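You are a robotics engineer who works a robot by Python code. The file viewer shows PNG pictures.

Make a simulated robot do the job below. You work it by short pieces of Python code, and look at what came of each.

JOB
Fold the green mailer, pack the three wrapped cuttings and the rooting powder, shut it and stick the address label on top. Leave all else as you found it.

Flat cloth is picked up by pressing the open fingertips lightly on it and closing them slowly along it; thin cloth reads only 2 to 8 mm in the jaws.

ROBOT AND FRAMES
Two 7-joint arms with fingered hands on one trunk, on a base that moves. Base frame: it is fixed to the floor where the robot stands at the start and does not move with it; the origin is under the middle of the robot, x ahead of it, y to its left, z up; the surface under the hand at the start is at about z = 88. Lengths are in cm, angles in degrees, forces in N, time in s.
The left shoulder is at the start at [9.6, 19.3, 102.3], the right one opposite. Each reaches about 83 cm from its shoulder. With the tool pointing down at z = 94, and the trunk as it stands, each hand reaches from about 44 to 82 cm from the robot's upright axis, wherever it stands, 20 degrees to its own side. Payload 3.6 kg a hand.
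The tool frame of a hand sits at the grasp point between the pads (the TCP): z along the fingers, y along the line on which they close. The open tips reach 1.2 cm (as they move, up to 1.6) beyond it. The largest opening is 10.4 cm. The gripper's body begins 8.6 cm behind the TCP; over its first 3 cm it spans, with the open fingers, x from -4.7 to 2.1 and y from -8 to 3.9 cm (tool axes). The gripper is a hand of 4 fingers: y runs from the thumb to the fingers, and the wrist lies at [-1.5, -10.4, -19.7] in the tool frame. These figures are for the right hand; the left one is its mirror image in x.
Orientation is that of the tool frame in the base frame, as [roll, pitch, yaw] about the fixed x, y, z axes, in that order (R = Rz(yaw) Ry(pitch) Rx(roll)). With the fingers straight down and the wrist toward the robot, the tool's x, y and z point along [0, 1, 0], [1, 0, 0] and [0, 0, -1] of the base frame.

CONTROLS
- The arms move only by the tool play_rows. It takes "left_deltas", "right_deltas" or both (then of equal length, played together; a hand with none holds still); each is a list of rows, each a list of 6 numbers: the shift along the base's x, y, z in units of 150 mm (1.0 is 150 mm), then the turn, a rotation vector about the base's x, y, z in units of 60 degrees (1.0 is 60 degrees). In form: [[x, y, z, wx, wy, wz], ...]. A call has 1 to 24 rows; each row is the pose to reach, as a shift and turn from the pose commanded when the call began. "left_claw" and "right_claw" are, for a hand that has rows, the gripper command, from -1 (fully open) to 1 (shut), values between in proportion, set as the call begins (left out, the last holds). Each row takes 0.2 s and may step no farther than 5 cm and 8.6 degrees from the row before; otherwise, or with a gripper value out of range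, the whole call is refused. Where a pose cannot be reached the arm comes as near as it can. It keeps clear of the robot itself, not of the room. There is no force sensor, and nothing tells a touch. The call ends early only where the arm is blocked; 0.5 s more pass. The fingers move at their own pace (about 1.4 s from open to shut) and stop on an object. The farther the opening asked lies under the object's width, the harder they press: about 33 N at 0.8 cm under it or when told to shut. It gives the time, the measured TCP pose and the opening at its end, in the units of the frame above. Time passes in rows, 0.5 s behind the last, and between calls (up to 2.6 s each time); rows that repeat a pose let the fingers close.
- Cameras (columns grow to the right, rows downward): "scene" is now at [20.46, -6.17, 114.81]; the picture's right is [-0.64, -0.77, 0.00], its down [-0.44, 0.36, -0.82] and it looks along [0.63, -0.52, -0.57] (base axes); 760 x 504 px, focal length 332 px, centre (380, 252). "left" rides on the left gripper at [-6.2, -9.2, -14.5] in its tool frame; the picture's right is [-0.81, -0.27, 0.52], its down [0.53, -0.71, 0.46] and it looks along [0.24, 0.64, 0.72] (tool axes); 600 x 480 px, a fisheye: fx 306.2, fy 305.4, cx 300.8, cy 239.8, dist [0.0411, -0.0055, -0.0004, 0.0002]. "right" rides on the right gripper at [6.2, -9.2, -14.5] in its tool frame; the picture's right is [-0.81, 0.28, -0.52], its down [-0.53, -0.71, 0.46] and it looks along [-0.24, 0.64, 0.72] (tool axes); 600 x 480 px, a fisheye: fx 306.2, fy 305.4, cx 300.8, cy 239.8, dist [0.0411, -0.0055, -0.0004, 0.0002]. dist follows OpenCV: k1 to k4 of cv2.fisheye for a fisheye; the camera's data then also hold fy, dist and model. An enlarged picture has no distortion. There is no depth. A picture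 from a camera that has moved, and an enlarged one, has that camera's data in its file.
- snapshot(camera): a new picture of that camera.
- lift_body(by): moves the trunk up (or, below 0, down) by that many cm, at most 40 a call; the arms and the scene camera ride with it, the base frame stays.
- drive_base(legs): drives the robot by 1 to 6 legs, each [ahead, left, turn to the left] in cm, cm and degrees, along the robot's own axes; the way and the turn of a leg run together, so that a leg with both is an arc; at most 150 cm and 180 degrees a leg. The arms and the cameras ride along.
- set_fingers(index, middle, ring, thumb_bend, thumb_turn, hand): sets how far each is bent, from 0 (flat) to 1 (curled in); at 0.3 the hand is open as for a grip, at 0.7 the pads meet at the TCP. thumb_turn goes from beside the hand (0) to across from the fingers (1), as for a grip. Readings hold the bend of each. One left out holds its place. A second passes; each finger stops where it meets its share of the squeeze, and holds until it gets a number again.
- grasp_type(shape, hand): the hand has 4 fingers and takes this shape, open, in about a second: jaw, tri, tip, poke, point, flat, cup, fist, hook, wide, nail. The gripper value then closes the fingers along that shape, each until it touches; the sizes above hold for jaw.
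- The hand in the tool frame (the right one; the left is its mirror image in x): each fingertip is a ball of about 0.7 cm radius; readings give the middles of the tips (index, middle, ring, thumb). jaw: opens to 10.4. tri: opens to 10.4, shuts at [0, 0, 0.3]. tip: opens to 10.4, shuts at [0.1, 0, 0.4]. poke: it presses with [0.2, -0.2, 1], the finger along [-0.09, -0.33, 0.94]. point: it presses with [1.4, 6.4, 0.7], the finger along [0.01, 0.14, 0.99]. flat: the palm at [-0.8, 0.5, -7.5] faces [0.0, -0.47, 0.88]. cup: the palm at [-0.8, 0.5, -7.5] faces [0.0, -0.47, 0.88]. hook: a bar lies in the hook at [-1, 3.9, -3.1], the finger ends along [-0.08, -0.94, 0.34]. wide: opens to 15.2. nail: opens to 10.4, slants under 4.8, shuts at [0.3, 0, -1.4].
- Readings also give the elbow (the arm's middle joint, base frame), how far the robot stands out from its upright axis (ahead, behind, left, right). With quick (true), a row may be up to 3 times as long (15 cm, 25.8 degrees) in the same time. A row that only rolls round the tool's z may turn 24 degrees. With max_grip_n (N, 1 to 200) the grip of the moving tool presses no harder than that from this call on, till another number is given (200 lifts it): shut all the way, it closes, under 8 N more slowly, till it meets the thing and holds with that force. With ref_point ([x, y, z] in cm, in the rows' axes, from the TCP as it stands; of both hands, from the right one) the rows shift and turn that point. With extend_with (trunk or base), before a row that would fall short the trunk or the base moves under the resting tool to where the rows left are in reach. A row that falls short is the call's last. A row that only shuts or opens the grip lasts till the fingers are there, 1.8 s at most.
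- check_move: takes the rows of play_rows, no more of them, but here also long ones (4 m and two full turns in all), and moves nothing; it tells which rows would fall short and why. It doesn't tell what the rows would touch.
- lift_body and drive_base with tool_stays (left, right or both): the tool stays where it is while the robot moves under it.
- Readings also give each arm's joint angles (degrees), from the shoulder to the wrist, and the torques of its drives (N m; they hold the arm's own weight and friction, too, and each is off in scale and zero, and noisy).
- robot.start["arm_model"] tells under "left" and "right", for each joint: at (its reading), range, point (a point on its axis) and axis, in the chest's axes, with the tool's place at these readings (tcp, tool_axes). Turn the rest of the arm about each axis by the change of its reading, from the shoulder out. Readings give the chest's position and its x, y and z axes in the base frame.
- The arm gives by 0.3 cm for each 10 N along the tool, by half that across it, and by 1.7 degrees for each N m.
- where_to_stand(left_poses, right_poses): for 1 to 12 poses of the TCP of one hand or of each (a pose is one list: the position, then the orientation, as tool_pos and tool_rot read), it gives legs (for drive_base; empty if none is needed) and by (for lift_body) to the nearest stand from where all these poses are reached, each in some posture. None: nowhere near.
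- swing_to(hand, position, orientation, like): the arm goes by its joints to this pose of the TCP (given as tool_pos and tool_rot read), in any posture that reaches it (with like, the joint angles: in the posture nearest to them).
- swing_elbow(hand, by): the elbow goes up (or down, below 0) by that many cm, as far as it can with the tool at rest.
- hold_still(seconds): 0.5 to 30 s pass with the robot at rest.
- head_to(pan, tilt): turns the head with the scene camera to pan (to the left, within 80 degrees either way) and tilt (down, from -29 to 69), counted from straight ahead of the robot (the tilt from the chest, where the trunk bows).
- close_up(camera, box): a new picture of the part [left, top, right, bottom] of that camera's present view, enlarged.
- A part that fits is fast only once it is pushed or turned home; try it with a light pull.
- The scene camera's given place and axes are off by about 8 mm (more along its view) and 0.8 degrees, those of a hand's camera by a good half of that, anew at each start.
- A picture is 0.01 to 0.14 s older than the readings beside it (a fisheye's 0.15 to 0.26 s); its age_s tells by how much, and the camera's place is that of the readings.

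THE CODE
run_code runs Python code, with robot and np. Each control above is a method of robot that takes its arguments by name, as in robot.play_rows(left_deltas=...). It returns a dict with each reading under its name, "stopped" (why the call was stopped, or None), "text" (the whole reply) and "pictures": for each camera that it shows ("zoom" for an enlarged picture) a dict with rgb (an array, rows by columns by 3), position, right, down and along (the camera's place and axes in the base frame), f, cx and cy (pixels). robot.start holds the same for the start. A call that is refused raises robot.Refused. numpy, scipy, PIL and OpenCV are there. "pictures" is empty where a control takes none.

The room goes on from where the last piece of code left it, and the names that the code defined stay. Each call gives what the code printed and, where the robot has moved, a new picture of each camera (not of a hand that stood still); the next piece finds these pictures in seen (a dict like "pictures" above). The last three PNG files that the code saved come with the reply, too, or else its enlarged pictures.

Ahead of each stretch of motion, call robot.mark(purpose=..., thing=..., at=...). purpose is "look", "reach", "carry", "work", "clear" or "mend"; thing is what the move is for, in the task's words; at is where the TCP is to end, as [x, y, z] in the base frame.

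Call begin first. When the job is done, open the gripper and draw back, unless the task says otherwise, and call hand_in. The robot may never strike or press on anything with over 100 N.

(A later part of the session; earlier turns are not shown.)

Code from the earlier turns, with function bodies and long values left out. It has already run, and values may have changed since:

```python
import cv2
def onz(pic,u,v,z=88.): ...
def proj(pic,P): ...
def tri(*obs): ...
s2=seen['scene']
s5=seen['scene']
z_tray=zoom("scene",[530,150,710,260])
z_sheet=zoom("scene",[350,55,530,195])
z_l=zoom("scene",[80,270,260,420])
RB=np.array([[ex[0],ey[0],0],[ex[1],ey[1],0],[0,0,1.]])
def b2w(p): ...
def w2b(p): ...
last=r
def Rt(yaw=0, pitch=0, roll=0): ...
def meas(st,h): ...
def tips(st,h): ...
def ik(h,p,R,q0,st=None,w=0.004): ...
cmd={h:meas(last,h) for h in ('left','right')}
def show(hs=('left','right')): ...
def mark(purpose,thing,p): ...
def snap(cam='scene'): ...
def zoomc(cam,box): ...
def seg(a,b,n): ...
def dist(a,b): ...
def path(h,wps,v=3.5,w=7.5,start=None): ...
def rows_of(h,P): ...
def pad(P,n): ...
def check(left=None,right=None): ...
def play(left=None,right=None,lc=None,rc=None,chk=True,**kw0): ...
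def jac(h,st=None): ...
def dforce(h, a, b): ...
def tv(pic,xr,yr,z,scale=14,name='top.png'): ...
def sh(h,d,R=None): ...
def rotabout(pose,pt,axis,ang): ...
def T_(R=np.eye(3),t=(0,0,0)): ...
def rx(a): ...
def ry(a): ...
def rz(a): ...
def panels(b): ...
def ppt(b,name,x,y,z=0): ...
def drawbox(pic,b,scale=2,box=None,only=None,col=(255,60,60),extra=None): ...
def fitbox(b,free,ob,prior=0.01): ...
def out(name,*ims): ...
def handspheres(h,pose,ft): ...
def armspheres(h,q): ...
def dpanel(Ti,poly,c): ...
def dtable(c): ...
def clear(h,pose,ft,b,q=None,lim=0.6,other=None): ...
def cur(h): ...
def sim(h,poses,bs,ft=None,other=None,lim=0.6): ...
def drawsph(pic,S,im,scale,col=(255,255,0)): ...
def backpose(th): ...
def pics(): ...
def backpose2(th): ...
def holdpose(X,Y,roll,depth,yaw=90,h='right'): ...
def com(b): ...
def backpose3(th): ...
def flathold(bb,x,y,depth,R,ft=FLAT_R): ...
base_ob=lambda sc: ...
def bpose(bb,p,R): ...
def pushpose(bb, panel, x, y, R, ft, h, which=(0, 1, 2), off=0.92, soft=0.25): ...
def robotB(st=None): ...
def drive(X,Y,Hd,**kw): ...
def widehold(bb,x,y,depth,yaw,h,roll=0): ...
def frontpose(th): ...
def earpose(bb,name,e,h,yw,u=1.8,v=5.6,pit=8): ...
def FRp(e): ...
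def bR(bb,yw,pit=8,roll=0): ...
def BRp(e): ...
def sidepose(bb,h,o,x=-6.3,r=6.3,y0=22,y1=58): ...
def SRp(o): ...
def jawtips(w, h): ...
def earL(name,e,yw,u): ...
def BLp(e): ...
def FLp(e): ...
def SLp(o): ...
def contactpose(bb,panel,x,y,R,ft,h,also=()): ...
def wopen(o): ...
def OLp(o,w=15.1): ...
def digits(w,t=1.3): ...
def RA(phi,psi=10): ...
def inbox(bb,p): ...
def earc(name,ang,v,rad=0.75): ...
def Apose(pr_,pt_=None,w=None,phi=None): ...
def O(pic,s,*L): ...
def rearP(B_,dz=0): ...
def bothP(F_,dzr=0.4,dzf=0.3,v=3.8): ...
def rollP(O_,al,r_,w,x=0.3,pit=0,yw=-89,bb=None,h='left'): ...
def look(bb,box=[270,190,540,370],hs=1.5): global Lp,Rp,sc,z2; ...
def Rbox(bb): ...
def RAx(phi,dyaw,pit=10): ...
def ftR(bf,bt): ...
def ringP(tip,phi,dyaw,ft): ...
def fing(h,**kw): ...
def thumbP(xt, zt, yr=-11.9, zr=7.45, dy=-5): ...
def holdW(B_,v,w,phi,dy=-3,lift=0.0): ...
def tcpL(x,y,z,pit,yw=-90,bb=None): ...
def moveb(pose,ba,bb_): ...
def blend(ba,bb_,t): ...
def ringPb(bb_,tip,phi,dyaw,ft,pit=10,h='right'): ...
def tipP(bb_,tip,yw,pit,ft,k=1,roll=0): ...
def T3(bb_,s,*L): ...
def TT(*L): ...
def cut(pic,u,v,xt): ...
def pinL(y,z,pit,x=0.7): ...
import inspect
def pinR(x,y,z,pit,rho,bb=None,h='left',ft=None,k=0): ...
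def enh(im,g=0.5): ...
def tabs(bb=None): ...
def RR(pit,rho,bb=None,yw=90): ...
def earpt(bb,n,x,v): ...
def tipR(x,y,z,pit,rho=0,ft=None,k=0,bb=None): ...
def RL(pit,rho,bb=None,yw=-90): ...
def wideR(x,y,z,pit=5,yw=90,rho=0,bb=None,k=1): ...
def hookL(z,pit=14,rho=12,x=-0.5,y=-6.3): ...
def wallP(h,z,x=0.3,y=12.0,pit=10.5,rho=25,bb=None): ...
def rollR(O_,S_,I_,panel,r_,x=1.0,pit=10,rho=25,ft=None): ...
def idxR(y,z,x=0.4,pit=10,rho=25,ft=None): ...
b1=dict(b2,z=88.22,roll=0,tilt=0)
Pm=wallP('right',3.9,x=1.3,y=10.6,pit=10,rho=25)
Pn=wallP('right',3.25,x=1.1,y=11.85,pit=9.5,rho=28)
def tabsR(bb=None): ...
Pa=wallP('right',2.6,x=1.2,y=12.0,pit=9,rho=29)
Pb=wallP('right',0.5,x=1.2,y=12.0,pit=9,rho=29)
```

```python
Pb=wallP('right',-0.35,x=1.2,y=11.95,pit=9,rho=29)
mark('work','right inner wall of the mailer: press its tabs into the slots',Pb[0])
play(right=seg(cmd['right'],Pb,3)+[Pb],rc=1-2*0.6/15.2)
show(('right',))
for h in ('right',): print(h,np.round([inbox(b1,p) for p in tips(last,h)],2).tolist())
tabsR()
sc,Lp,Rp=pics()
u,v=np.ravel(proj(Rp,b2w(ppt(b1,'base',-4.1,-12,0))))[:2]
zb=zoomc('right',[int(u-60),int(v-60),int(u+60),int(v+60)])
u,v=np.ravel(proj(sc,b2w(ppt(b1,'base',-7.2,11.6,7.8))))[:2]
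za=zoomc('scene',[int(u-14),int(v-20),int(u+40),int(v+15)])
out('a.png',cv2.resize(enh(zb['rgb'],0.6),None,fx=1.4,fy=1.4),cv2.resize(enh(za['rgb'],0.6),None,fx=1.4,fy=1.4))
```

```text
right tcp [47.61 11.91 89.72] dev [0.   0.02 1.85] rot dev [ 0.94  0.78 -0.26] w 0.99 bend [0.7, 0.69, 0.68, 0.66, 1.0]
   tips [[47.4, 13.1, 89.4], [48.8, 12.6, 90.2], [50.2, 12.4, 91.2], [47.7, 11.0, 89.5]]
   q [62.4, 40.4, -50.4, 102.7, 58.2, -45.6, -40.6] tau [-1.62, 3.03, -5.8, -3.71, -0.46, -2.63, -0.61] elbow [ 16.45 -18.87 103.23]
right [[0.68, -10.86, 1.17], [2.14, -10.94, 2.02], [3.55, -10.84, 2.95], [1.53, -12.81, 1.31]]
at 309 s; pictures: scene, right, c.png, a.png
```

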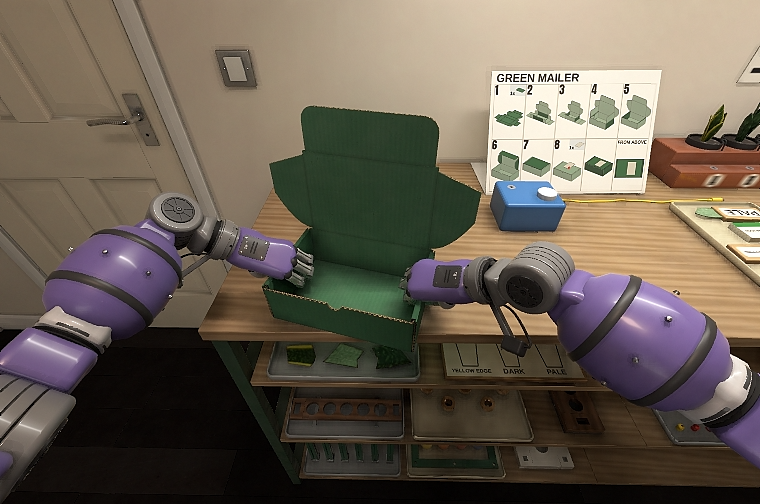

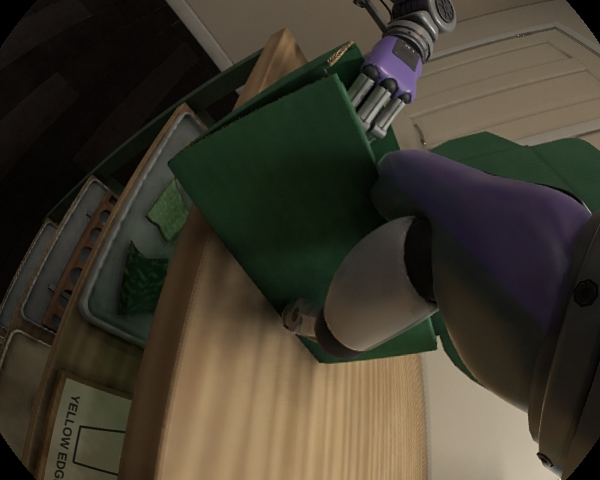

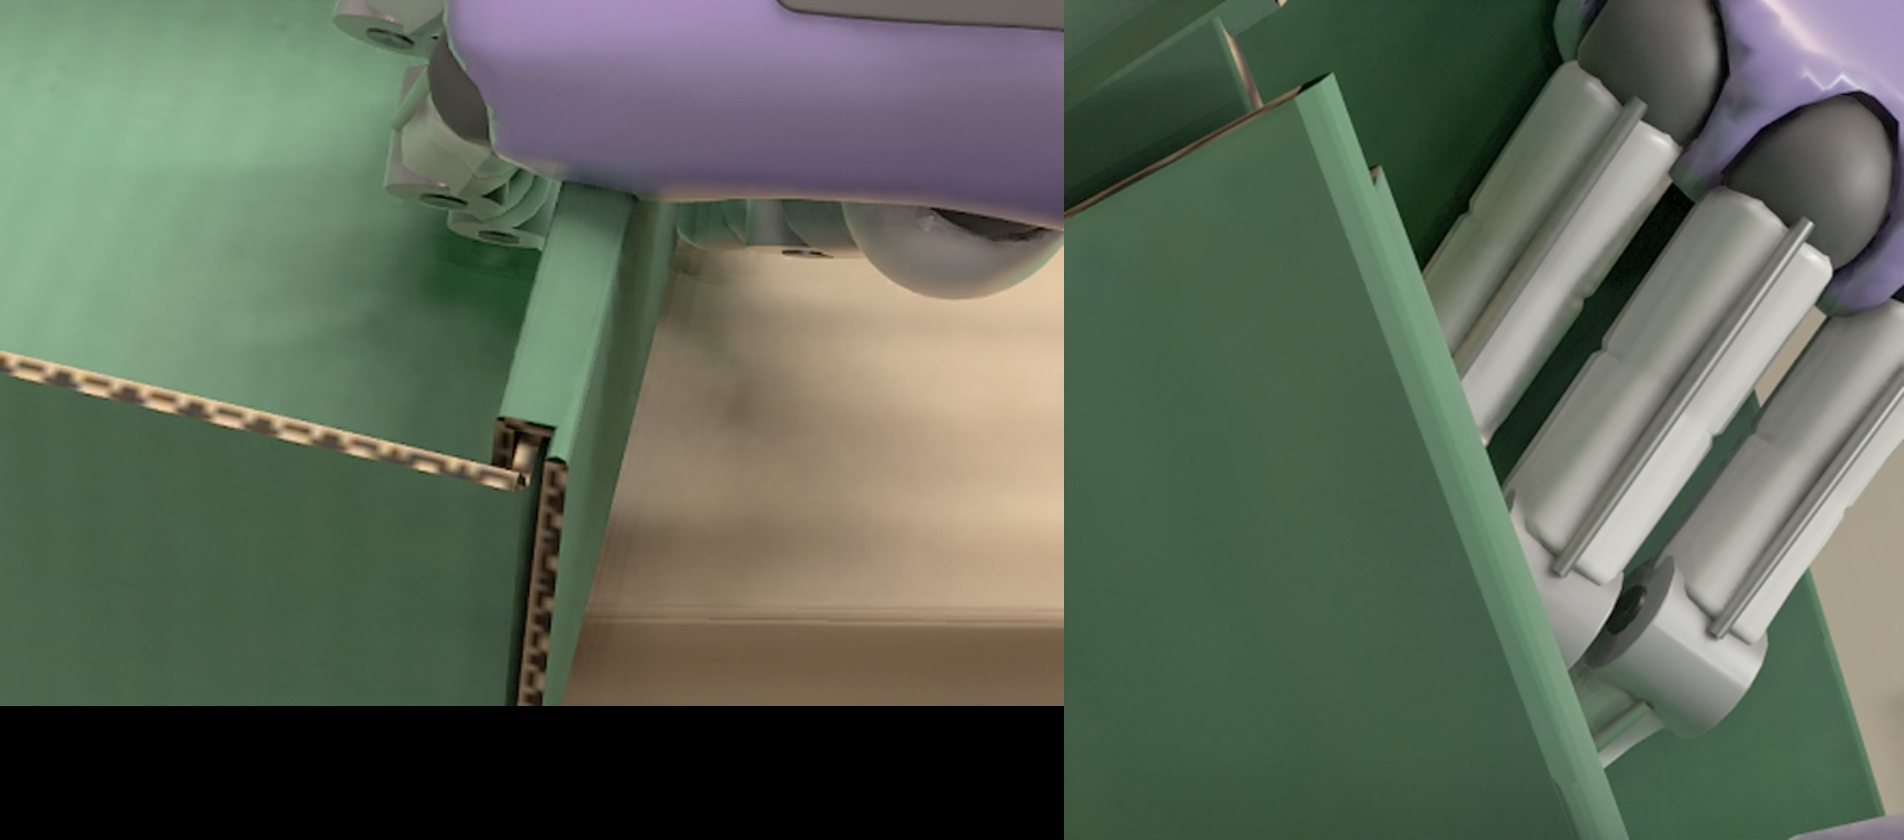

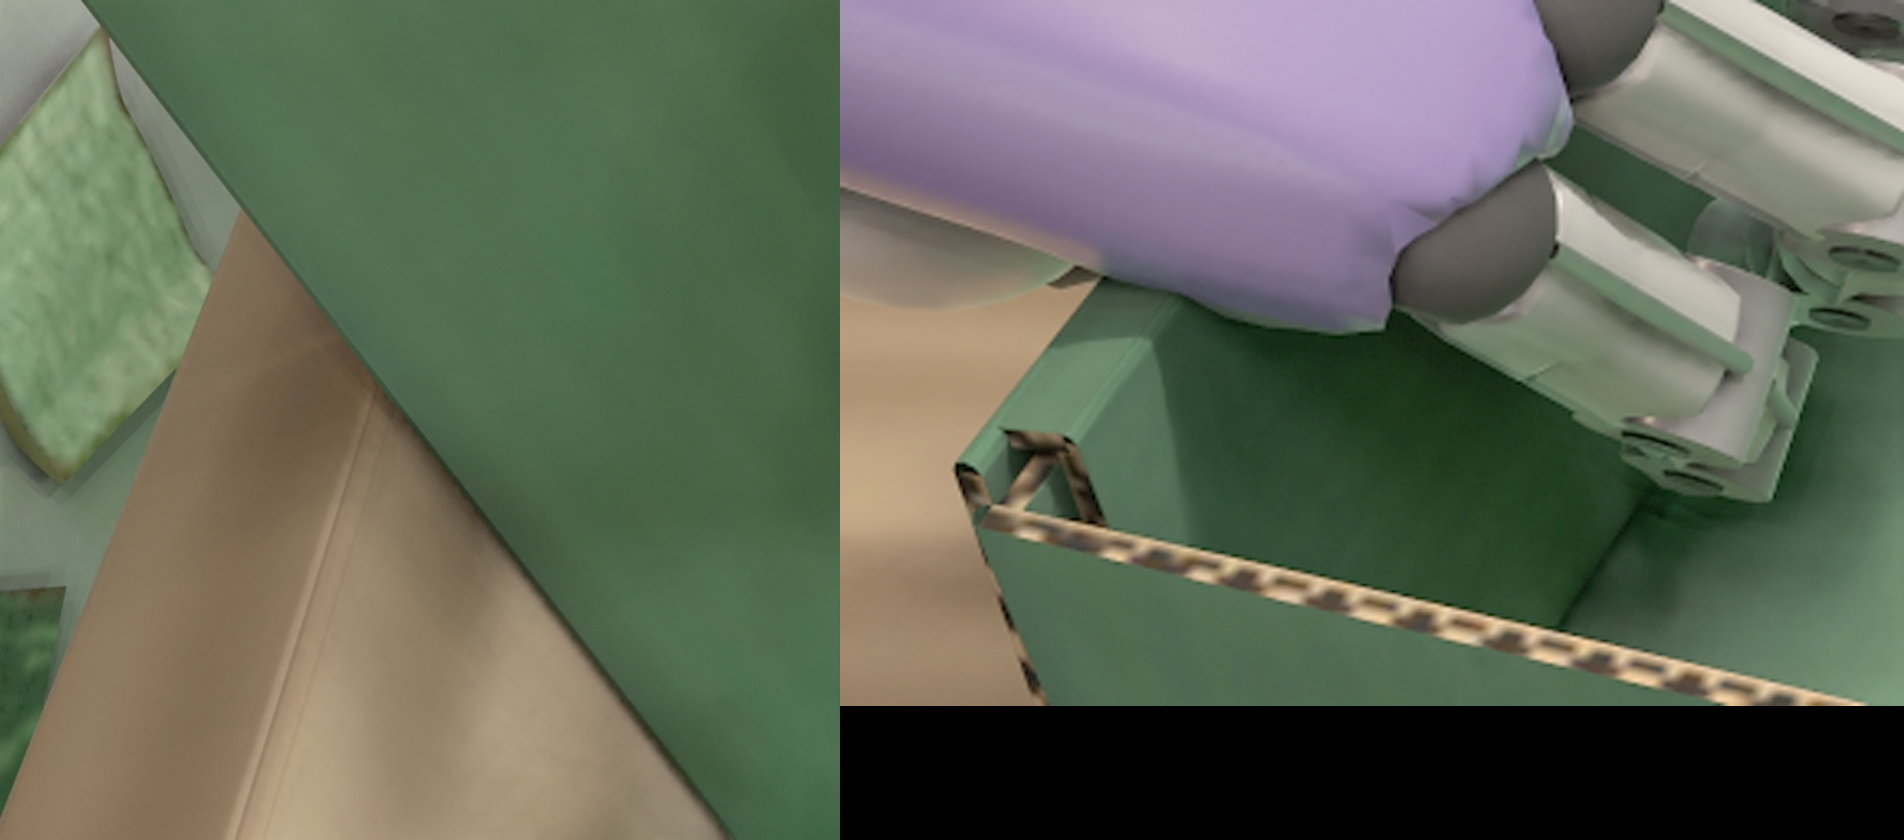

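```python
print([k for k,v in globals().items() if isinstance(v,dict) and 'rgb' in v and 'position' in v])
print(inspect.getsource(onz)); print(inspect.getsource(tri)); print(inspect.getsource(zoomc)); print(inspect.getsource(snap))
for n in ('z_tray','s5'):
    p=globals()[n]; print(n,p['rgb'].shape,w2b(p['position']),p['f'])
out('a.png',cv2.resize(s5['rgb'],None,fx=2,fy=2)); out('b.png',cv2.resize(z_tray['rgb'],None,fx=2,fy=2))
out('c.png',cv2.resize(robot.start['pictures']['scene']['rgb'],None,fx=2,fy=2))
```

```text
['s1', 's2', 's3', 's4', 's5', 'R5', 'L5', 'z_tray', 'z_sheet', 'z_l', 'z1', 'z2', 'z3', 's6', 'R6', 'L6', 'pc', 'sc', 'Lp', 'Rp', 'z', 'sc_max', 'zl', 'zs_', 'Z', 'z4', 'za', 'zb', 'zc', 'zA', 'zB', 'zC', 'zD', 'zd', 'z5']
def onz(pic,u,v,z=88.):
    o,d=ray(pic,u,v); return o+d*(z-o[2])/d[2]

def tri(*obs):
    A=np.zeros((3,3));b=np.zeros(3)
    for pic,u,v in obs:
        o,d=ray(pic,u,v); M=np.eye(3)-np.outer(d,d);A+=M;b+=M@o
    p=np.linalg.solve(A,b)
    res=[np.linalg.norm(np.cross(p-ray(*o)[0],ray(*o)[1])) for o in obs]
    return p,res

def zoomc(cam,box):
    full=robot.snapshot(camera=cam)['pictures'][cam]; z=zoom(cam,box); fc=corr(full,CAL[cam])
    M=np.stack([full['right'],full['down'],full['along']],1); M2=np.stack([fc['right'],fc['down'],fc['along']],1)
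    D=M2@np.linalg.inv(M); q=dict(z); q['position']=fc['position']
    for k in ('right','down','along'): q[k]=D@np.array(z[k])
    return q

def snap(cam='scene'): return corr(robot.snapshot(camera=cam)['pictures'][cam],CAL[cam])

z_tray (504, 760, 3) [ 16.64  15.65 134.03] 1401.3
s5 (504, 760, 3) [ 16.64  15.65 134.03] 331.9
at 309 s; pictures: a.png, b.png, c.png
```

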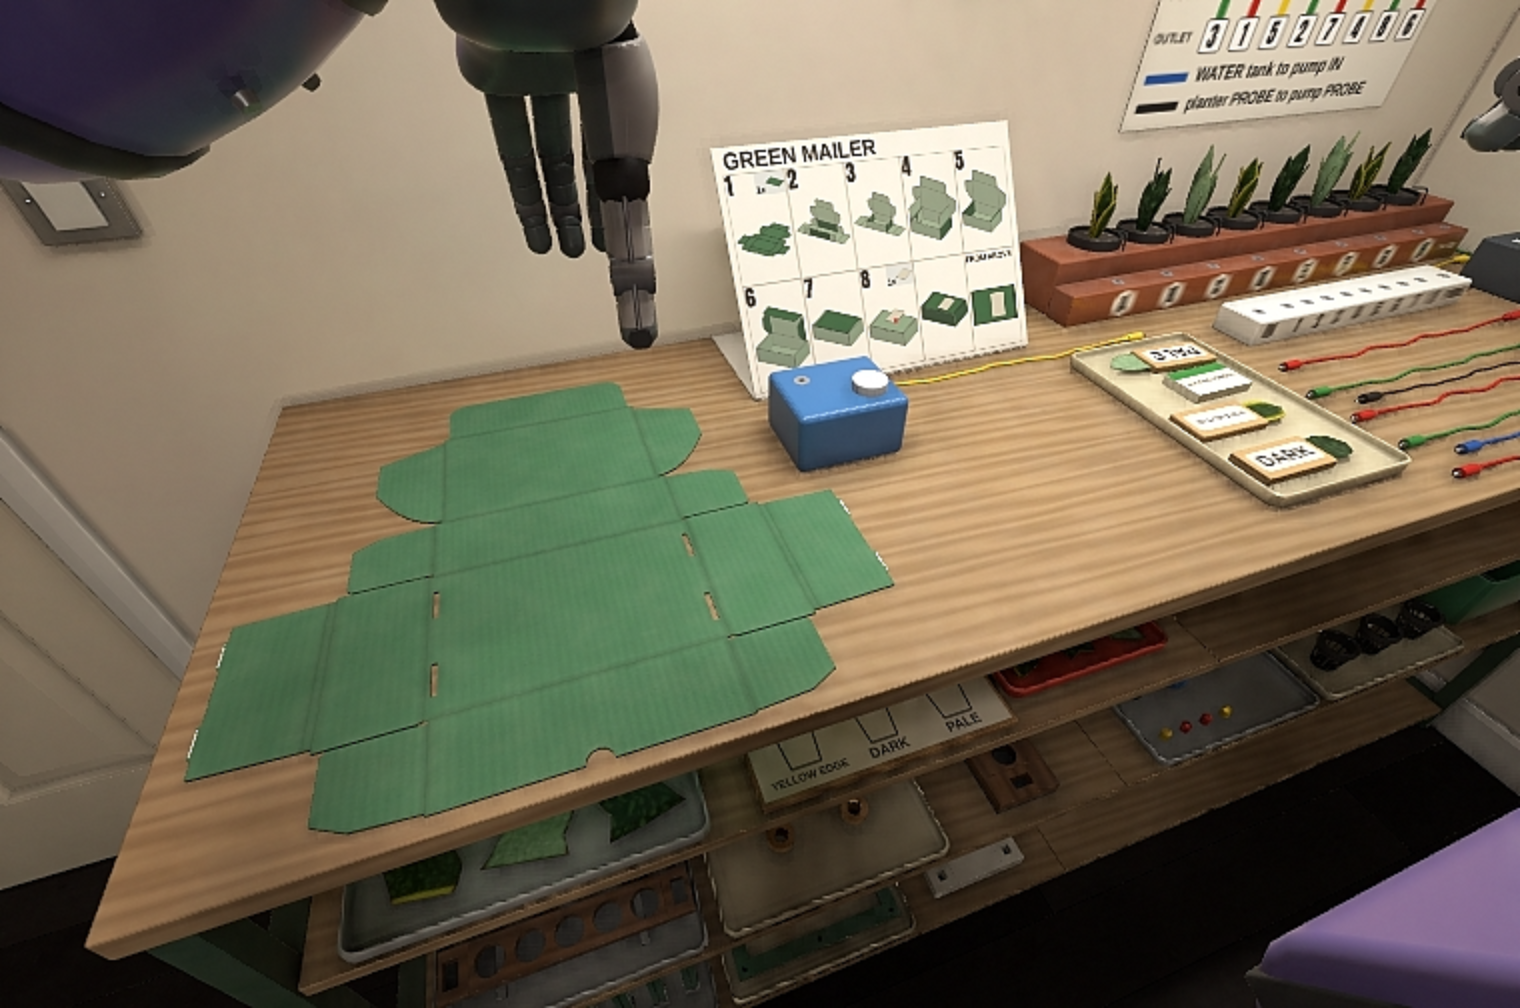

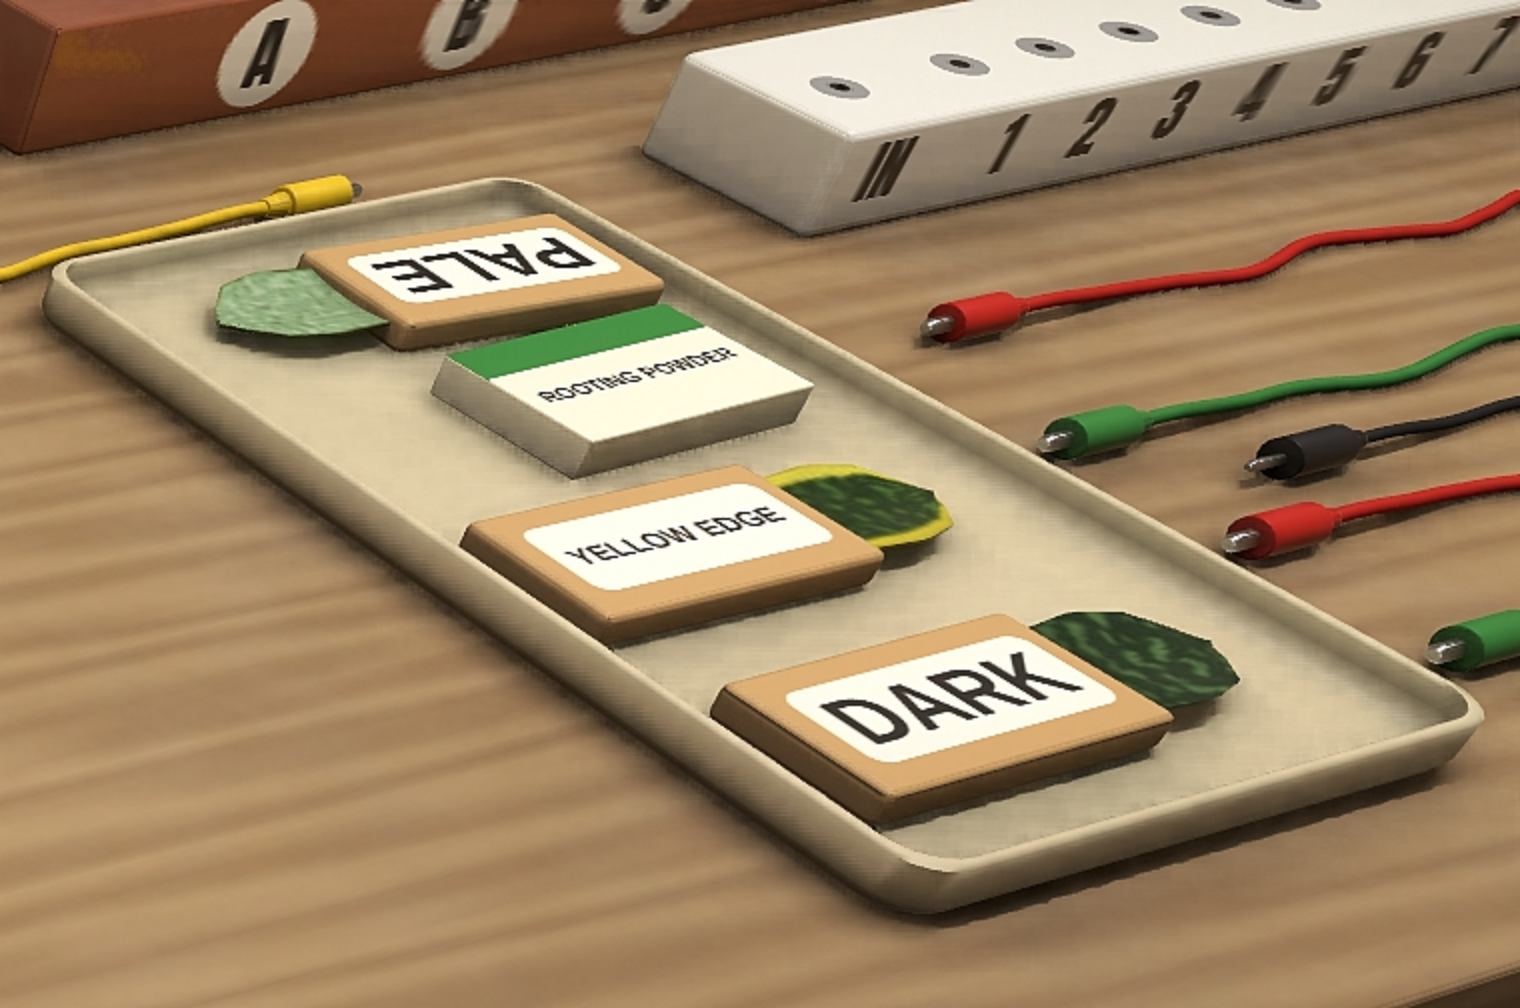

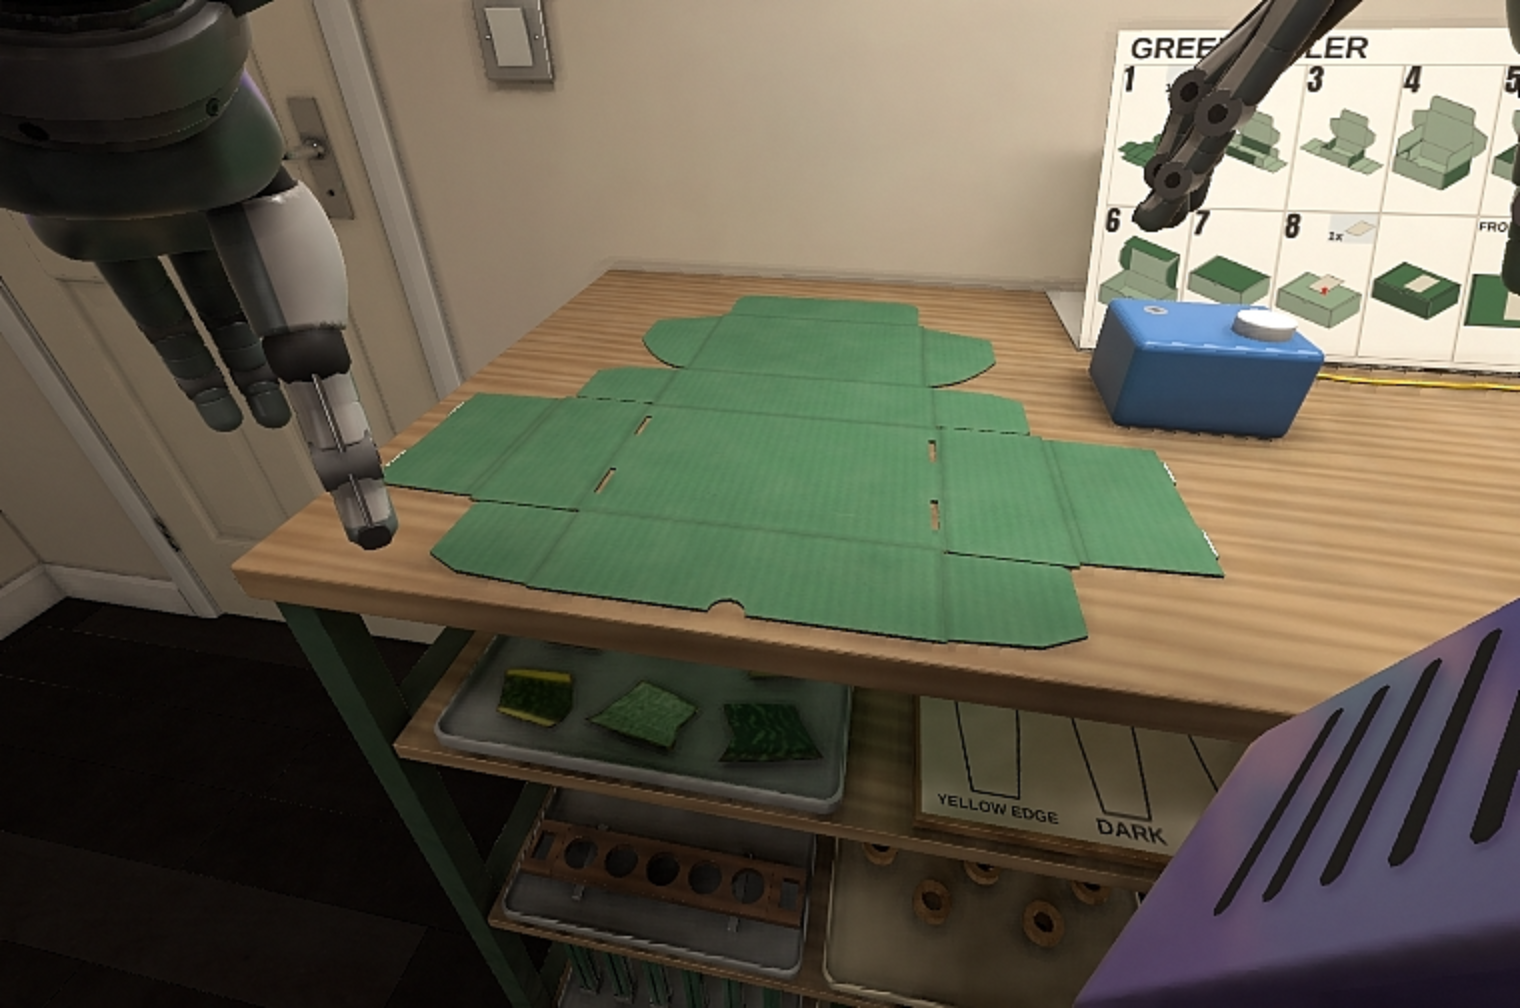

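```python
def B_(pic,s,u,v,z): return np.round(w2b(onz(pic,u/s,v/s,z)),1)
zt=z_tray
print('tray',[B_(zt,2,u,v,89.7) for u,v in ((930,875),(1478,712),(52,270),(510,180))])
for n,z,c in (('dark',89.7,((715,690),(1000,615),(1172,715),(890,797))),('yellow',89.7,((467,525),(740,465),(882,548),(612,618))),('powder',90.2,((447,357),(663,304),(813,384),(590,443))),('pale',89.7,((300,254),(555,214),(663,283),(392,324)))):
    P=np.array([B_(zt,2,u,v,z) for u,v in c]); print(n,P.mean(0),np.round([np.linalg.norm(P[i]-P[(i+1)%4]) for i in range(4)],1))
print('leaf',B_(zt,2,1238,680,89),B_(zt,2,952,520,89),B_(zt,2,216,305,89))
print('pump',[B_(s5,2,u,v,88) for u,v in ((803,470),(902,450),(770,425))])
print('dispenser',B_(s5,2,1462,285,88),B_(s5,2,1518,302,88))
for n in ('s1','s2','s3','s4','s6'): print(n,w2b(globals()[n]['position']),RB.T@np.array(globals()[n]['along']))
out('a.png',cv2.resize(s2['rgb'],None,fx=2,fy=2)); out('b.png',cv2.resize(z_l['rgb'],None,fx=2,fy=2)); out('c.png',cv2.resize(z_sheet['rgb'],None,fx=2,fy=2))
```

```text
tray [array([ 49.5, -53.6,  89.7]), array([ 49.9, -73.5,  89.7]), array([ 83.1, -54.3,  89.7]), array([ 83.4, -74.1,  89.7])]
dark [ 54.83 -60.48  89.7 ] [10.6  5.  10.3  5.1]
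yellow [ 63.5  -60.42  89.7 ] [10.4  4.9 10.3  5.1]
powder [ 70.88 -66.1   90.2 ] [9.3 5.6 9.5 5.5]
pale [ 78.55 -67.92  89.7 ] [10.5  5.1 10.6  4.9]
leaf [ 53.6 -70.2  89. ] [ 62.3 -70.2  89. ] [ 80.3 -58.9  89. ]
pump [array([72.5, -9. , 88. ]), array([ 72.3, -21.6,  88. ]), array([82.6, -8.5, 88. ])]
dispenser [  84.7 -139.9   88. ] [  76.6 -140.8   88. ]
s1 [ 17.33   5.91 115.62] [ 0.79 -0.36 -0.5 ]
s2 [ 16.06  10.79 111.71] [ 0.57  0.06 -0.82]
s3 [  3.84  19.39 118.32] [-0.41  0.87 -0.26]
s4 [ 17.77  11.81 114.78] [ 0.81  0.15 -0.57]
s6 [ 17.17  18.84 133.97] [ 0.77  0.01 -0.64]
at 309 s; pictures: a.png, b.png, c.png
```

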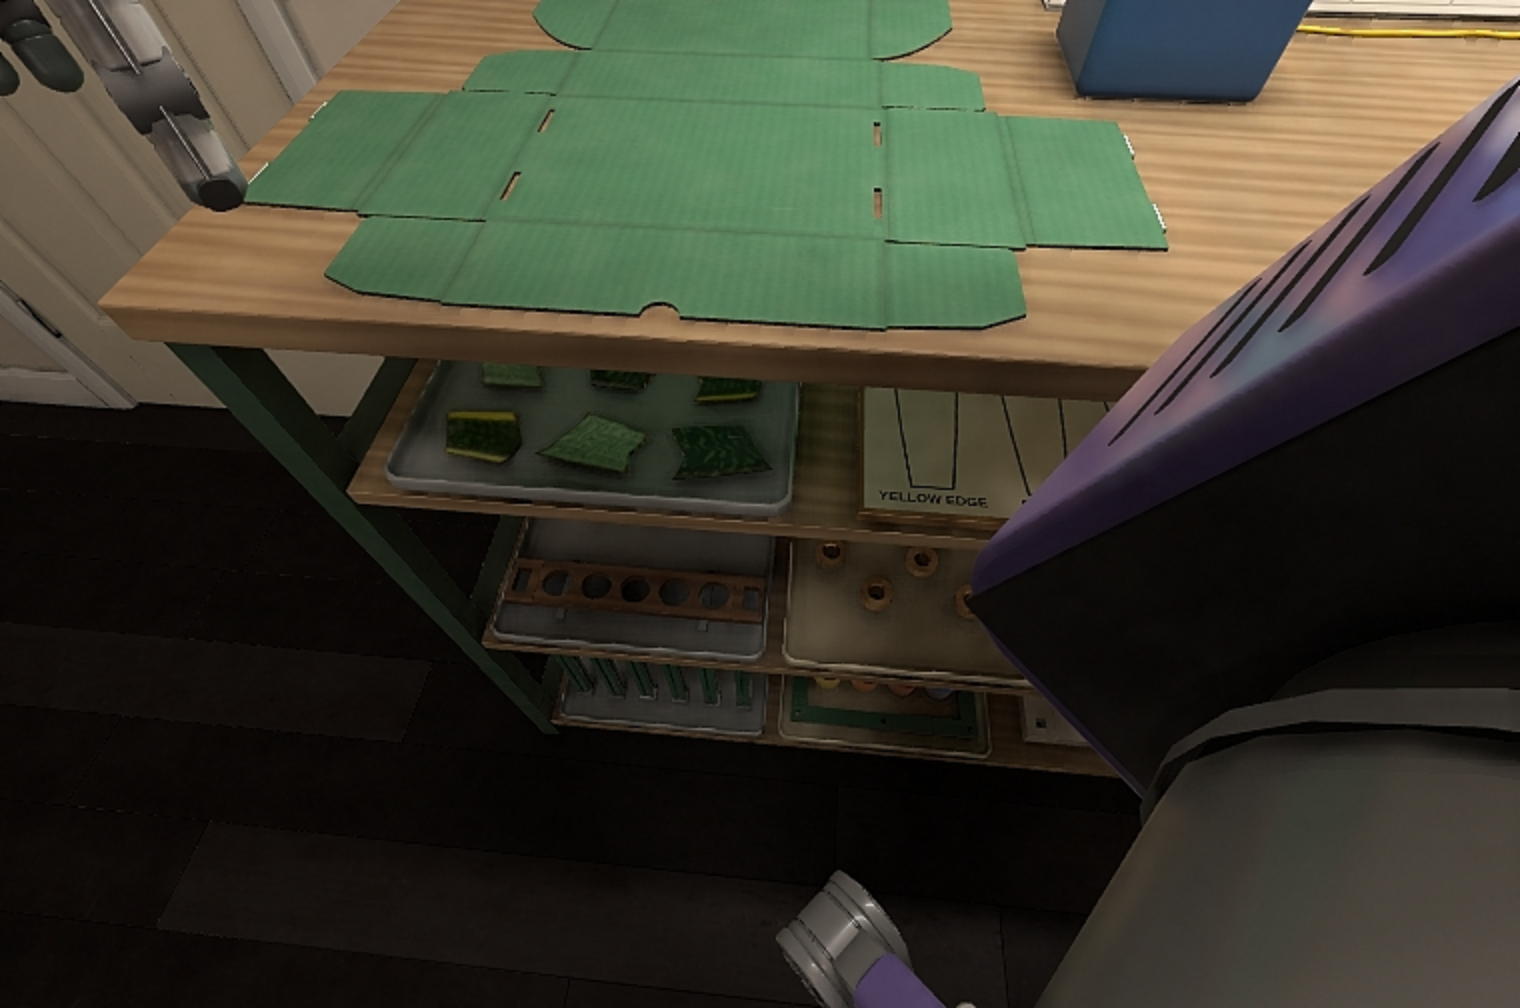

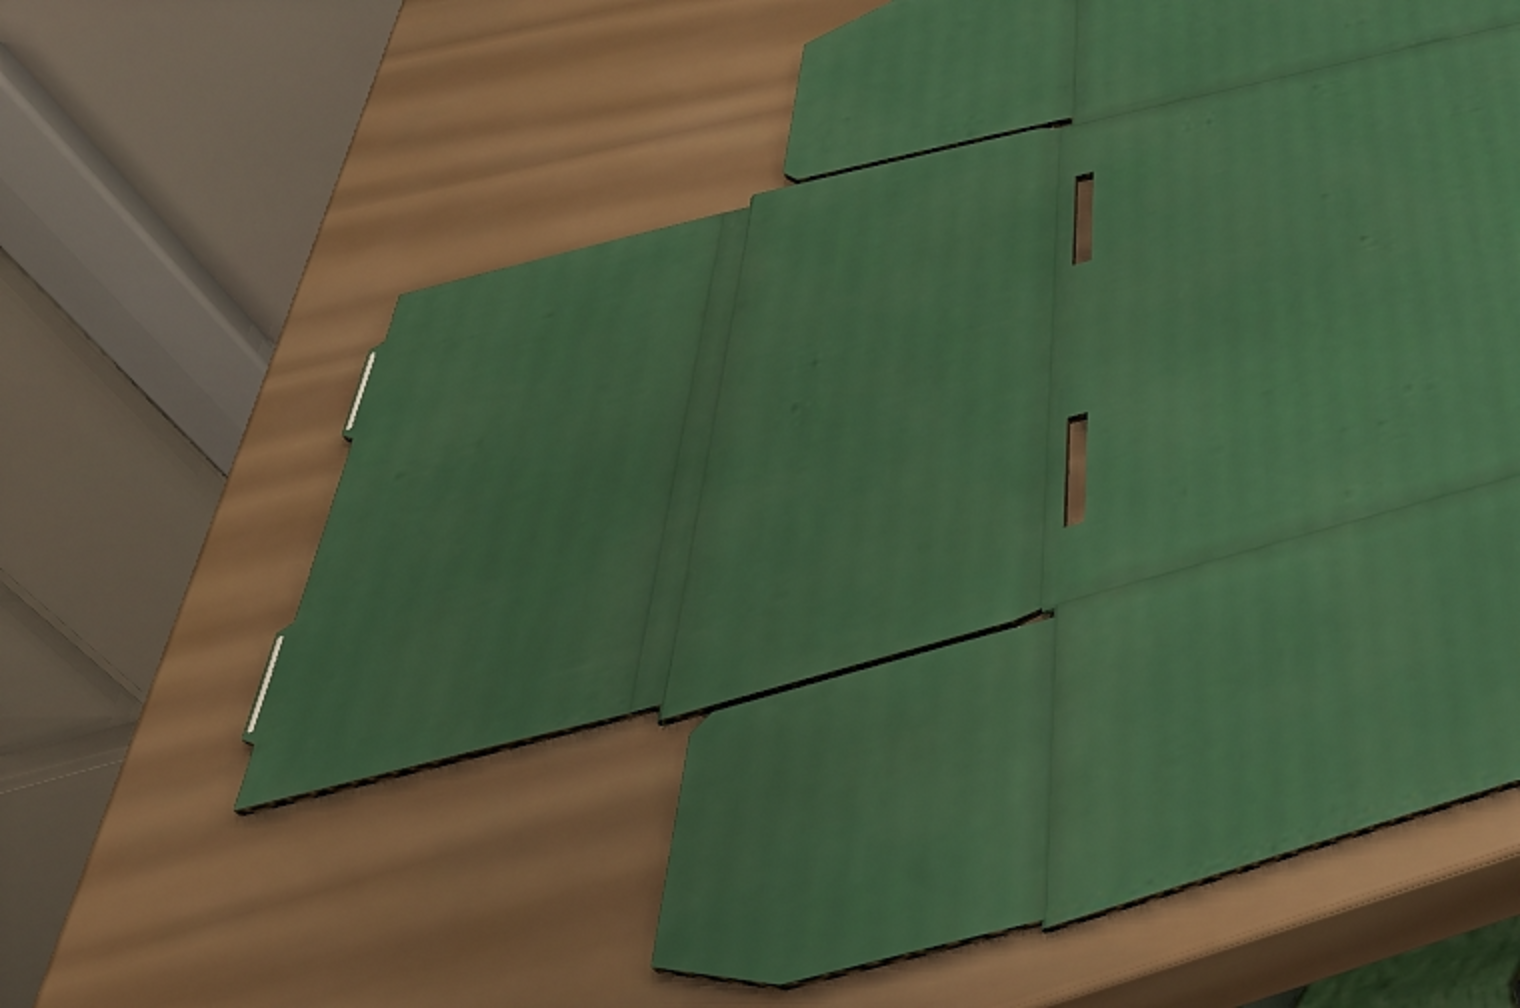

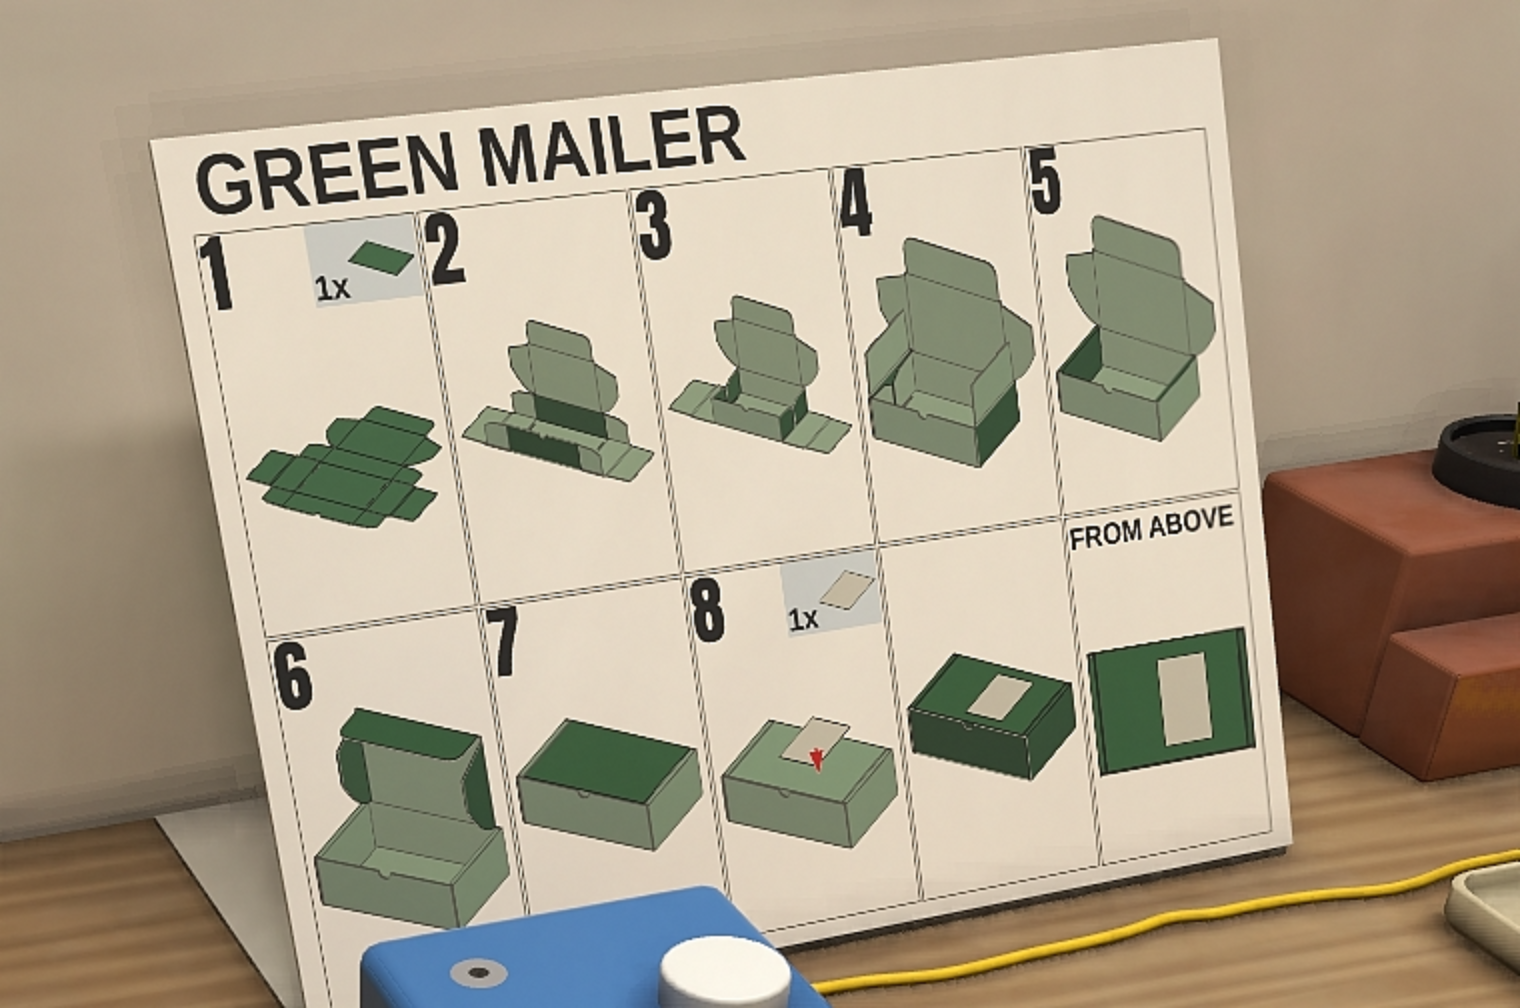

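```python
print({k:v for k,v in last.items() if k not in ('pictures','text') and not k.startswith(('left_','right_'))}); print(robotB())
b1.update(OR=90,SR=90,IR=90,FR=90,BR=90,F=86,B=88)
gl=(meas(last,'left')[0]-np.array([0,0,0.05]),cmd['left'][1]); gr=(meas(last,'right')[0]-np.array([0,0,0.05]),cmd['right'][1])
print(inbox(b1,gl[0]),inbox(b1,gr[0]))
bT=dict(b1,x=43.8,y=23.0,z=93.0,yaw=1.4)
bU=dict(b1,z=89.8)
bs=[bU]+[blend(bU,bT,t) for t in (0.25,0.5,0.75,1)]
Lc=[gl]+[moveb(gl,b1,b) for b in bs]; Rc=[gr]+[moveb(gr,b1,b) for b in bs]
print(check(Lc,Rc))
bF=dict(b1,x=38.8,y=22.5,z=88.22,yaw=1.4)
for h,g in (('left',gl),('right',gr)):
    P=moveb(g,b1,bF); q,e=ik(h,P[0],P[1],np.array(last[h+'_joint angles'],float)); print(h,np.round(q),e)
for n,(X,Y) in (('pale',(77,-66)),('dark',(53,-58.5)),('box',(54,-31))):
    p=np.array([X-14.4,Y+53,89.0]); q,e=ik('right',p,Rt(1.4,2),np.array([40,20,0,90,0,0,0.])); print(n,np.round(q),round(e,2))
```

```text
{'stopped': None, 't': 308.6, "right joints allow a turn about the tool's z of": [90.0, -220.0], 'trunk travel left (down, up)': [-44.8, 8.9], 'robot x, y, heading': [9.18, 17.21, -49.1], 'stands out': [63.5, 26.0, 41.7, 45.6], 'chest position': [11.71, 14.65, 122.62], 'chest axes': [[0.5993, -0.6961, -0.3953], [0.758, 0.6522, 0.0005], [0.2575, -0.3, 0.9185]], 'head pan, tilt': [-0.1, 40.0]}
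[-7.44 18.03  1.4 ]
[-0.17 11.94  1.37] [  1.2  -11.93   1.45]
True
left [ 34.  43. -16. 115.  76. -62. -73.] 0.000597376603518412
right [ 58.  50. -50. 112.  77. -45. -62.] 0.00029973016248490856
pale [ 73.  18.  -3.  52.  21. -64. -10.] 0.0
dark [ 28.  36.  -7. 126.  25. -83.  25.] 0.0
box [ 41.  -5. -36. 110. -17. -95.  31.] 0.0
at 309 s; pictures: scene
```

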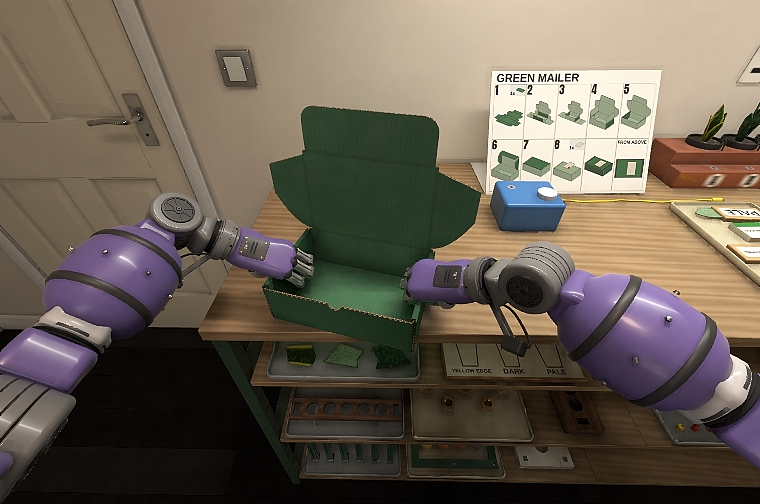

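```python
mark('carry','folded mailer: take it next to the tray',[53.0,-31.0-11.9,89.7])
play(left=Lc,right=Rc,lc=1-2*0.3/15.2,rc=1-2*0.3/15.2)
show()
look(bT,box=[260,190,560,390])
```

```text
left tcp [43.21 34.88 94.3 ] dev [-0.12 -0.05 -0.07] rot dev [-0.18  0.09 -0.03] w 0.7 bend [0.71, 0.7, 0.69, 0.66, 1.0]
   tips [[42.9, 34.0, 93.9], [44.2, 34.1, 94.7], [45.6, 34.2, 95.8], [43.3, 36.0, 93.8]]
   q [50.5, 47.1, -25.4, 108.0, 82.1, -62.1, -69.7] tau [12.65, 4.53, 6.44, 4.6, 1.02, 0.96, -0.05] elbow [  9.56  59.96 103.39]
right tcp [45.42 10.94 94.59] dev [ 0.13 -0.17  0.14] rot dev [-0.08 -0.2   0.05] w 0.8 bend [0.69, 0.68, 0.67, 0.68, 1.0]
   tips [[45.0, 12.0, 94.2], [46.4, 12.1, 95.0], [47.7, 12.1, 96.1], [45.6, 10.1, 94.4]]
   q [67.9, 46.1, -49.1, 105.0, 82.2, -52.1, -63.1] tau [12.93, 3.72, 7.2, 3.2, 0.12, 0.78, 0.05] elbow [ 16.67 -21.54 106.33]
at 311 s; pictures: scene, right, left, a.png, b.png
```

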